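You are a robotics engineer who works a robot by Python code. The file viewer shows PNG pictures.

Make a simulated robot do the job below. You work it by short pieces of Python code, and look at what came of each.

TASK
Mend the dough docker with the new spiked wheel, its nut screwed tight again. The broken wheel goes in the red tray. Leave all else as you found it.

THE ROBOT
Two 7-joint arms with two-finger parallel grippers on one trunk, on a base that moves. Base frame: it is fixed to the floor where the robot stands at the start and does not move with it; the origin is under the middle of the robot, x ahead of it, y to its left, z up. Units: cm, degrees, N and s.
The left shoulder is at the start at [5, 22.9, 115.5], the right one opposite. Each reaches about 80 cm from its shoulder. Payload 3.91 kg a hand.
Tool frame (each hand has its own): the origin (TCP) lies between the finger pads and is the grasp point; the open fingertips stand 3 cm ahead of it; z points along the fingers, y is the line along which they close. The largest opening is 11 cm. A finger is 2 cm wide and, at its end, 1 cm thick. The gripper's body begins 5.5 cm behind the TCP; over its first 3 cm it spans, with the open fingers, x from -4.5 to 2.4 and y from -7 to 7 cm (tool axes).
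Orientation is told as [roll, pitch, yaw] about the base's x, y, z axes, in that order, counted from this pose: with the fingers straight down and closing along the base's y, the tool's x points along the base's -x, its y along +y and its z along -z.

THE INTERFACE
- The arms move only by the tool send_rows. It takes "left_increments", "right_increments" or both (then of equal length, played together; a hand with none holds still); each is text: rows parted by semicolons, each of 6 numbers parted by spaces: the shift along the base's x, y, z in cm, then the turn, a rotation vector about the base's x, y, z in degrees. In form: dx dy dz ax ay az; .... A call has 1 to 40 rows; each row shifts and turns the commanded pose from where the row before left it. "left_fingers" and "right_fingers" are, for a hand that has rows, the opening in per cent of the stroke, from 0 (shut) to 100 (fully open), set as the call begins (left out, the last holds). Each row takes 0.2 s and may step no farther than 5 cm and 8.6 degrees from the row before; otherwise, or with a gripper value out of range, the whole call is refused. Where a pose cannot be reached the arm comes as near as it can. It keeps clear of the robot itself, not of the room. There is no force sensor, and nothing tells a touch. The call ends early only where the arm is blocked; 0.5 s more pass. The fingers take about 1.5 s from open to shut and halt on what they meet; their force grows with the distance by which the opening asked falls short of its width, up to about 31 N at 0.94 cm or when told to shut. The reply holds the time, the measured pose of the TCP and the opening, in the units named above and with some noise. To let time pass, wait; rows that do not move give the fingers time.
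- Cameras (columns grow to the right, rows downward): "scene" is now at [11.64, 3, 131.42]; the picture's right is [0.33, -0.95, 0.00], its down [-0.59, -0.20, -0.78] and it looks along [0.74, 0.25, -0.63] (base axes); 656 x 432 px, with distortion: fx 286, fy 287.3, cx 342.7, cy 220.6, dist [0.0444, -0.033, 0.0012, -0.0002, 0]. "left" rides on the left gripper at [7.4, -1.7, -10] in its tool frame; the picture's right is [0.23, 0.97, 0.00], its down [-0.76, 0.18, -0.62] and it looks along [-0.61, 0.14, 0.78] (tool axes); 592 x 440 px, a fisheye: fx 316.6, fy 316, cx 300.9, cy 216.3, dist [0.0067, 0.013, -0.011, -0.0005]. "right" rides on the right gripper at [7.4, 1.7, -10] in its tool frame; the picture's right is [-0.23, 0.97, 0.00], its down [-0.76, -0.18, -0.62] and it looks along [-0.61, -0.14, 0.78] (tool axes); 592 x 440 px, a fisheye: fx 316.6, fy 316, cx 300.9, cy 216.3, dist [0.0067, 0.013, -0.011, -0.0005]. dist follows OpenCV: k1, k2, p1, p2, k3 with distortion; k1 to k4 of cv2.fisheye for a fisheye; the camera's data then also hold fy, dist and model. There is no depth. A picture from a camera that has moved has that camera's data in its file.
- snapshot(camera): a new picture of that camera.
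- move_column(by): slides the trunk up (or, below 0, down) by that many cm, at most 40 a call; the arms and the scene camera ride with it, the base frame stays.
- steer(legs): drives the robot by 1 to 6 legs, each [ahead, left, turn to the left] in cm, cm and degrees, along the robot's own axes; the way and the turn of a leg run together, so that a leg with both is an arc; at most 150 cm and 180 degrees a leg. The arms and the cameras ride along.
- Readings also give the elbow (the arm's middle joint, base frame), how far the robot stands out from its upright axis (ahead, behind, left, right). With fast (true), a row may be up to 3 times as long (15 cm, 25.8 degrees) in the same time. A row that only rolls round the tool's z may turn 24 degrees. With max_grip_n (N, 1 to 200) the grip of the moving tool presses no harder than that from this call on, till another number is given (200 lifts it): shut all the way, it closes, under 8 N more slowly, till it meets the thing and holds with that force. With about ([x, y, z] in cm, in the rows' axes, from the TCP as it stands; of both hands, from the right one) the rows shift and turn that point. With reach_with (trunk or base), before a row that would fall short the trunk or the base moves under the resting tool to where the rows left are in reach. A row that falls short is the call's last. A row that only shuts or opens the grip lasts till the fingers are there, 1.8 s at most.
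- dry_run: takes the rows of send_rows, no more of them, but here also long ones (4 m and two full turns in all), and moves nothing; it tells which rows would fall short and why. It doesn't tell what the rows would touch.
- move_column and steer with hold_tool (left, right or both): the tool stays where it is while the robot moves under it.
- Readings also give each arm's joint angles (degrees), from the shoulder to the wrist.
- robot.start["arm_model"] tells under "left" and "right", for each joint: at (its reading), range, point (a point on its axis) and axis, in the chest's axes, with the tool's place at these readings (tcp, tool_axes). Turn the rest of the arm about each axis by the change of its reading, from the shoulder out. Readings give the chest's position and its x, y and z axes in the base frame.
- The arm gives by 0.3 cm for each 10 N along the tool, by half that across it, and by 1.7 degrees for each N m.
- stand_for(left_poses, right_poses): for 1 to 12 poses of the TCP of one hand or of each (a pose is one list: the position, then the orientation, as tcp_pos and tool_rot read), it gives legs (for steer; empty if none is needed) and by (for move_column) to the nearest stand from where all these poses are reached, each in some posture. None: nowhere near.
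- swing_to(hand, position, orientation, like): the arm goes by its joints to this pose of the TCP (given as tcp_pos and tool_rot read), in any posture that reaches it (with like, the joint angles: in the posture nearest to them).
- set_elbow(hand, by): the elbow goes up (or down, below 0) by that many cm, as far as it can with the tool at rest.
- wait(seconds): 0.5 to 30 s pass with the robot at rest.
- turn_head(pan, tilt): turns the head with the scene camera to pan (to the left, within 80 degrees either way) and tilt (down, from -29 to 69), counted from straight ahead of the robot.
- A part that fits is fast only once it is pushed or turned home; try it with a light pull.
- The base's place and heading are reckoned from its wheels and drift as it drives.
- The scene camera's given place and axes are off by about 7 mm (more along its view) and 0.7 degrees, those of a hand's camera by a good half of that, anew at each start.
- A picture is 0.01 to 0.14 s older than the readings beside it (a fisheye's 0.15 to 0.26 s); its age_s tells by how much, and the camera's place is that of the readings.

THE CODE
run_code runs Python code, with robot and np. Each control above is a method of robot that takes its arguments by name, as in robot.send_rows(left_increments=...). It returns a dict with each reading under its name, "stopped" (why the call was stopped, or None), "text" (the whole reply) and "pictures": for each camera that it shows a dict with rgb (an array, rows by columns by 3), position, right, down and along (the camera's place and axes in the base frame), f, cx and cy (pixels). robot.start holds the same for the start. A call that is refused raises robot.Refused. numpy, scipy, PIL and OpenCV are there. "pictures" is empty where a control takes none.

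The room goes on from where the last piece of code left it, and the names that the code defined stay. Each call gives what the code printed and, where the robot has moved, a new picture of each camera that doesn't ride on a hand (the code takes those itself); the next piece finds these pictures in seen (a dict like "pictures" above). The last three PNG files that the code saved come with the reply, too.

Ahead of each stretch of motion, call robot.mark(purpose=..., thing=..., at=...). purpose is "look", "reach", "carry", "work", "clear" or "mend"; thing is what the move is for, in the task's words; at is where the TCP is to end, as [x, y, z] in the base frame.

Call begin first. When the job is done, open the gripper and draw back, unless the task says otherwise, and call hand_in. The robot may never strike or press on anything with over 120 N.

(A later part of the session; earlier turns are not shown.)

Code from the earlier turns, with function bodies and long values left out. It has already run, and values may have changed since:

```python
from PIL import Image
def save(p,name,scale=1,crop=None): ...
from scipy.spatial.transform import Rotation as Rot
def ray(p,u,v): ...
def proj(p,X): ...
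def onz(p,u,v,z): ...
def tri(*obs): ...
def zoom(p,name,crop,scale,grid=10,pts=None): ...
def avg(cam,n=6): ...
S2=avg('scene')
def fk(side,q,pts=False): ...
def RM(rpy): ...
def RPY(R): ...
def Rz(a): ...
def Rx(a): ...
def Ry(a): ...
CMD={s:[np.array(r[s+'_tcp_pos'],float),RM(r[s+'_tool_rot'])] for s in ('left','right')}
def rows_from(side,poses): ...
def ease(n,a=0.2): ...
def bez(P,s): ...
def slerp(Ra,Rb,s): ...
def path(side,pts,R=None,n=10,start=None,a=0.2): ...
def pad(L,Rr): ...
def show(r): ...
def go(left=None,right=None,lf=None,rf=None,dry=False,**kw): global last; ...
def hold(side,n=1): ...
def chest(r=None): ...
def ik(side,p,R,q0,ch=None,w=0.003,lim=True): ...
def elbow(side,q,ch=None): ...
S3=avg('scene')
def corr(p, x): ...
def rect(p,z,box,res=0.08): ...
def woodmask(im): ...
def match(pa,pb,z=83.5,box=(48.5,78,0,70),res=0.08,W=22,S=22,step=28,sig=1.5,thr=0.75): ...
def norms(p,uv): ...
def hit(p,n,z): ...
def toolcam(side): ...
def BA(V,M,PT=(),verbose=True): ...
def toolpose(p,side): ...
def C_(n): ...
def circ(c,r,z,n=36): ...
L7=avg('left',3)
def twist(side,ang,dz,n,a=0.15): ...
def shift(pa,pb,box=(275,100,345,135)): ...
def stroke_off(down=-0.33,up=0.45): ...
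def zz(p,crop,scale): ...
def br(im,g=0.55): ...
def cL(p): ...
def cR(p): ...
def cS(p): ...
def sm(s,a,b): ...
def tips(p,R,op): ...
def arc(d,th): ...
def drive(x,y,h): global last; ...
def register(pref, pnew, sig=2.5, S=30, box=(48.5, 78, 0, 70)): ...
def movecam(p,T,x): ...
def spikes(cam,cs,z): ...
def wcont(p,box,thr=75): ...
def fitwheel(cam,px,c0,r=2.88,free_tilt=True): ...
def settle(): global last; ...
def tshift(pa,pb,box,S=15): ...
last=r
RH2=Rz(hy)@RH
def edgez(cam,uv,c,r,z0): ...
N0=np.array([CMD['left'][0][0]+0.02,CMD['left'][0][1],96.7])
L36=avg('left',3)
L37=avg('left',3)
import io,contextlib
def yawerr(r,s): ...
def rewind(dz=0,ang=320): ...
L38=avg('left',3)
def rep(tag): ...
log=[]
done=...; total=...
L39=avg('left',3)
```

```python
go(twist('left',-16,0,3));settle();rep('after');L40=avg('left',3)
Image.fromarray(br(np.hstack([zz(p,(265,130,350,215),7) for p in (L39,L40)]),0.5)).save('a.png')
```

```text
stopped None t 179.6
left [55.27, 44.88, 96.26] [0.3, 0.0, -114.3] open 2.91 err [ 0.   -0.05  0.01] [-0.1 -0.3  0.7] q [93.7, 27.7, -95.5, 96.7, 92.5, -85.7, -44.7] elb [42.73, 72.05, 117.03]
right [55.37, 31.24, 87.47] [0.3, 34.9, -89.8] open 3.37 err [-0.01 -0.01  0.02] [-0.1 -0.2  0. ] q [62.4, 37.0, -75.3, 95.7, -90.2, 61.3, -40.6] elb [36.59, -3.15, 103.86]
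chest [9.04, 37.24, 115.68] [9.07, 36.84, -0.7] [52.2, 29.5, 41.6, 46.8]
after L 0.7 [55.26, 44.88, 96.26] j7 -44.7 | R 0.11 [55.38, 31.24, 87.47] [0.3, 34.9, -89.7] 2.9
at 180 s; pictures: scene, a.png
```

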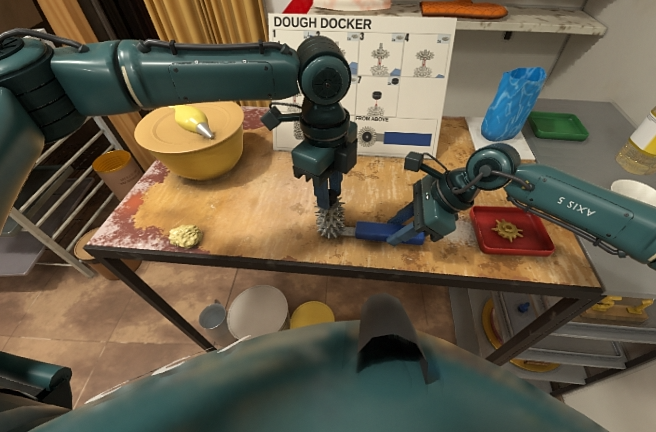

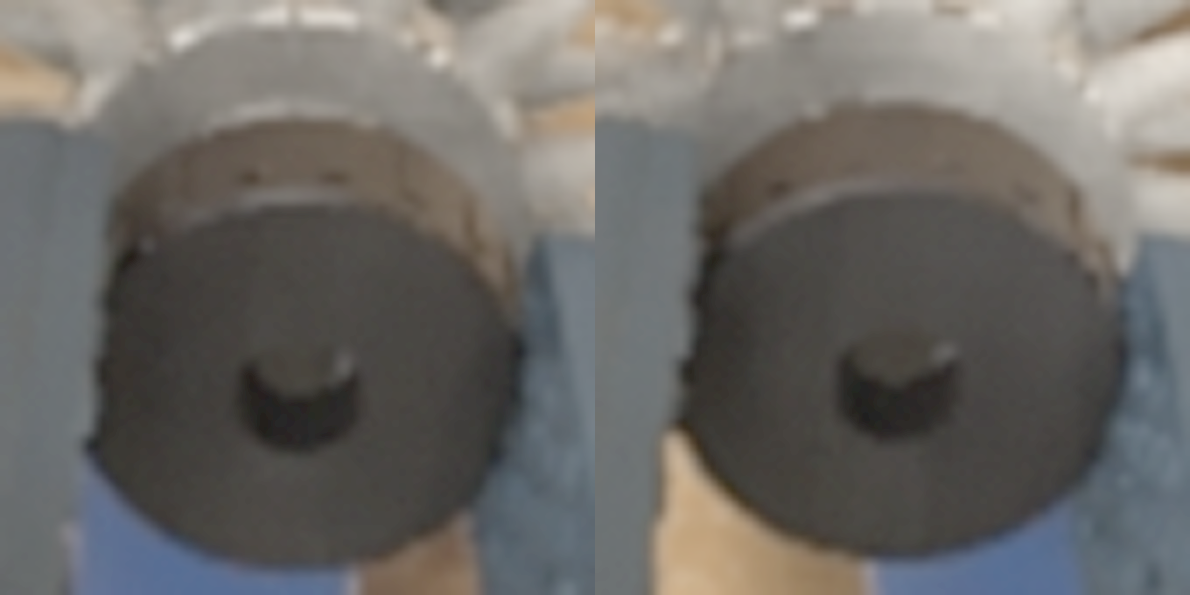

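```python
robot.mark(purpose='clear',thing='the mended dough docker',at=[44,64,108])
go(hold('left'),hold('right'),lf=60,rf=65)
pL=CMD['left'][0];pR=CMD['right'][0]
pl=path('left',[pL+[0,0,12],[51,54,109],[44,64,108]],n=12,a=0.3)
pr=path('right',[pR-9*RH2[:,2],[53,21,100],[48,15,104]],n=12,a=0.3)
r=go(pl,pr,dry=True)
if 'every row' in r['text']:
    go(pl,pr);settle()
    S41=avg('scene',5);L41=avg('left',3);R41=avg('right',3)
    Image.fromarray(np.hstack([zz(S2,(308,185,358,248),11),zz(S41,(306,180,356,243),11)])).save('a.png')
    zoom(L41,'b.png',(0,0,592,440),2,grid=50)
    Image.fromarray(np.vstack([zz(S3,(60,0,656,310),2),zz(S41,(60,0,656,310),2)])).save('c.png')
```

```text
stopped None t 181.6
left [55.23, 44.97, 96.36] [-0.2, -0.1, -114.7] open 6.6 err [-0.04  0.04  0.11] [-0.   0.2  0.3] q [93.7, 27.6, -95.3, 96.2, 93.0, -86.0, -45.6] elb [42.91, 72.2, 117.5]
right [55.35, 31.1, 87.5] [-0.4, 34.9, -90.1] open 7.15 err [-0.03 -0.15  0.05] [-0.1  0.3  0.1] q [62.4, 36.8, -75.2, 95.2, -89.7, 61.8, -40.8] elb [36.72, -3.01, 104.24]
chest [9.03, 37.24, 115.68] [9.07, 36.84, -0.7] [52.3, 29.5, 41.5, 46.7]
every row is in reach
stopped None t 184.5
left [44.02, 64.09, 107.96] [0.0, -0.1, -114.9] open 6.6 err [ 0.02  0.09 -0.04] [-0.1  0.   0.1] q [107.9, 68.5, -86.3, 124.1, 107.3, -102.8, -56.3] elb [27.22, 88.14, 120.04]
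right [47.92, 15.06, 103.97] [0.0, 35.0, -90.0] open 7.15 err [-0.08  0.06 -0.03] [ 0.  0. -0.] q [70.7, 69.4, -59.5, 115.3, -65.6, 79.5, -46.0] elb [25.37, -14.41, 112.48]
chest [9.08, 37.22, 115.52] [9.07, 36.84, -0.7] [45.1, 29.5, 57.2, 58.2]
at 185 s; pictures: scene, a.png, b.png, c.png
```

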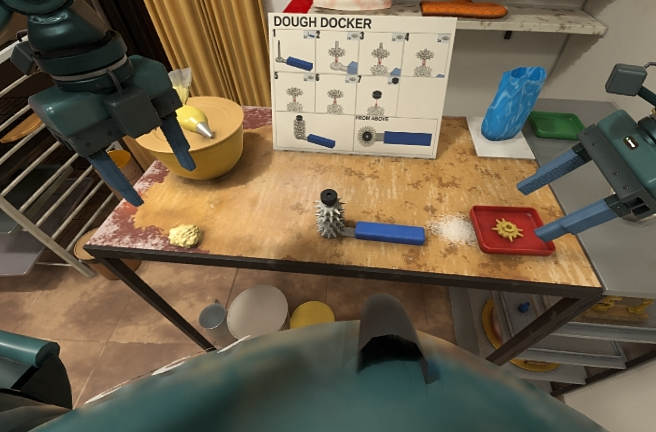

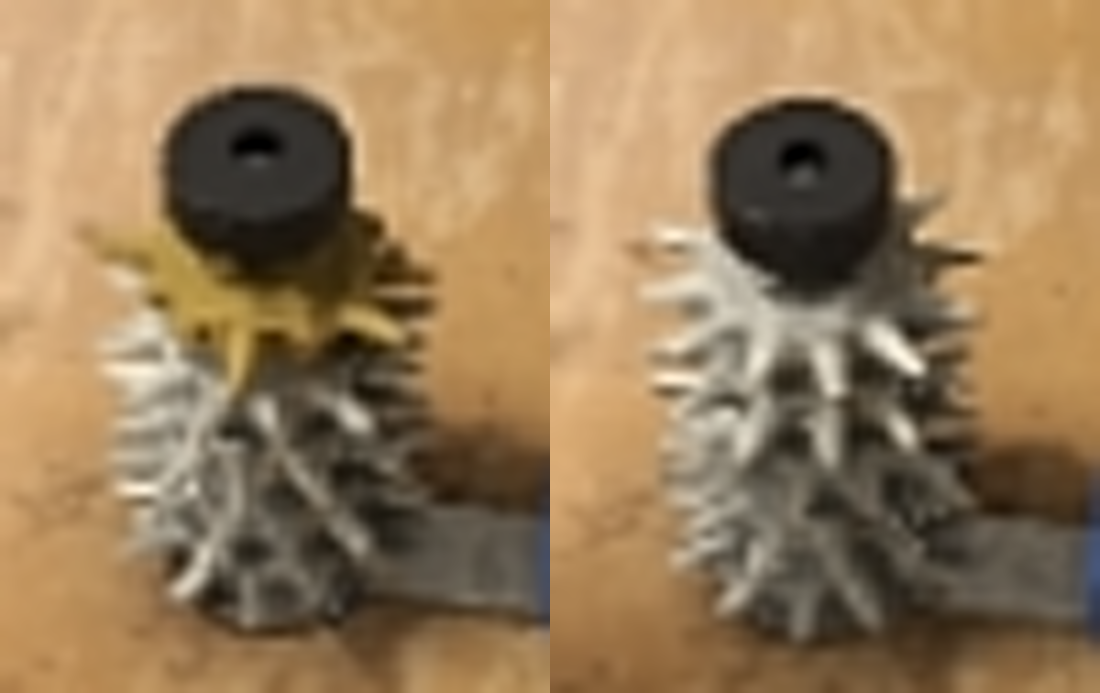

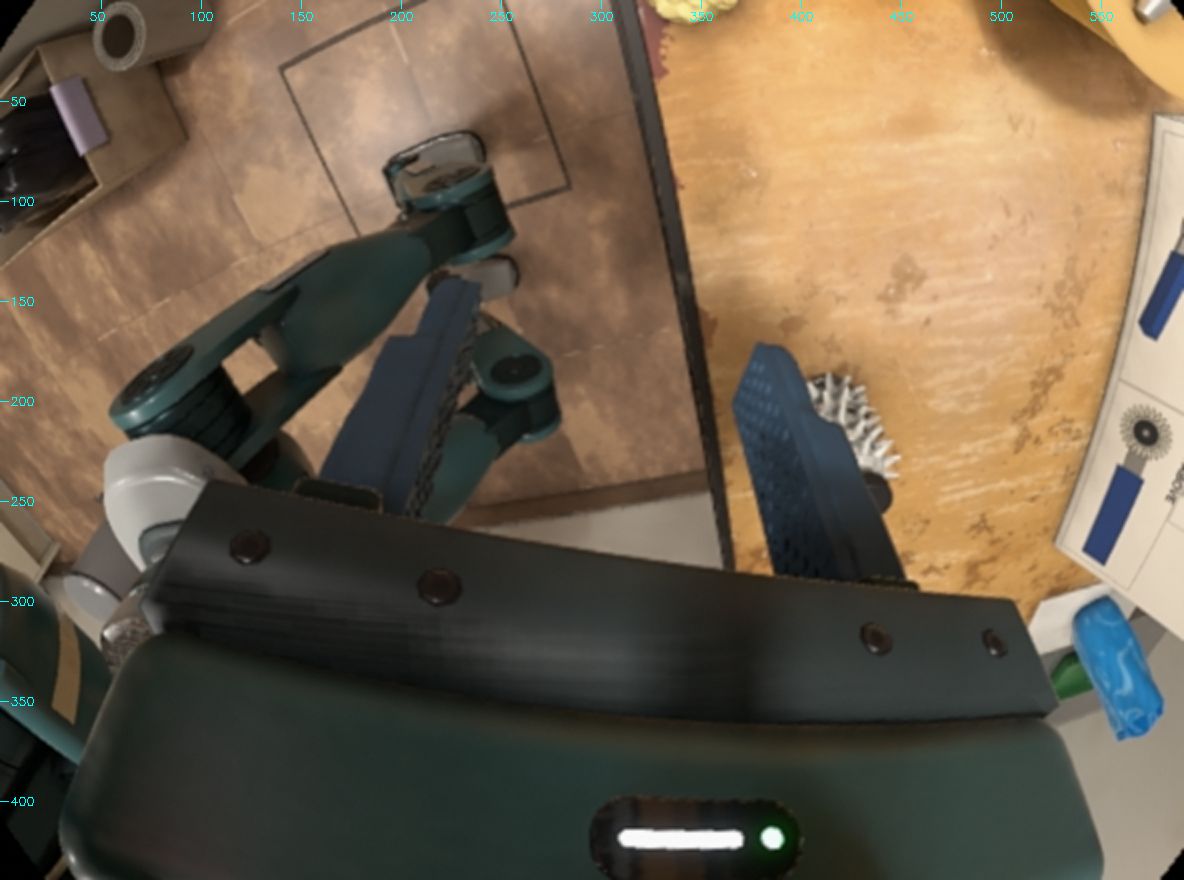

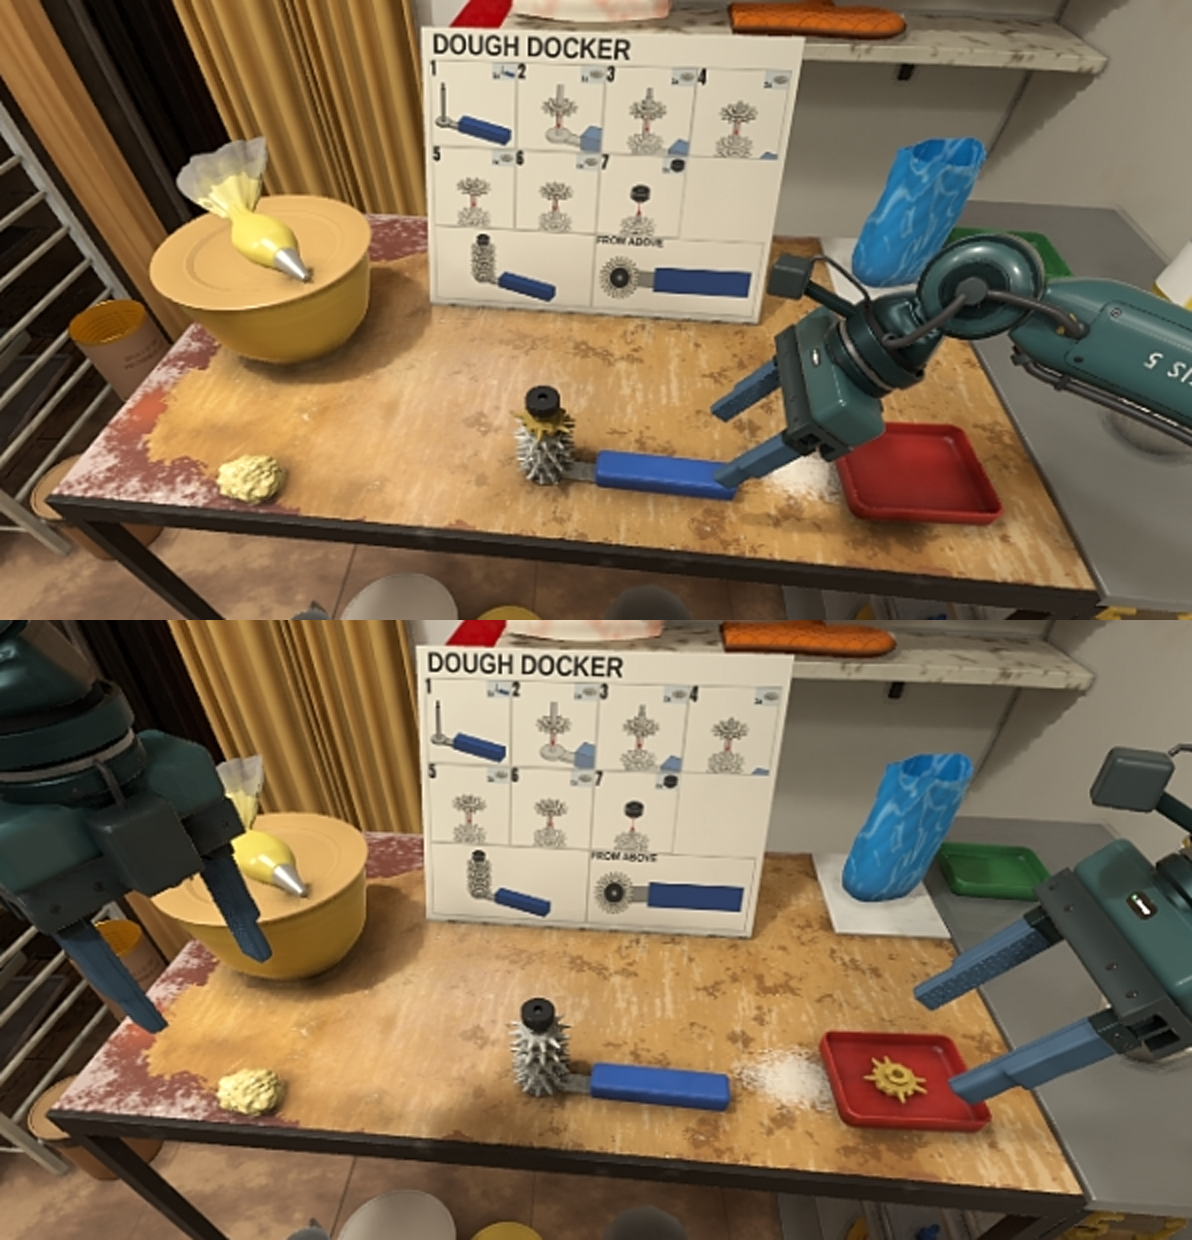

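Request:
hand_in()

```text
Handed in.
```

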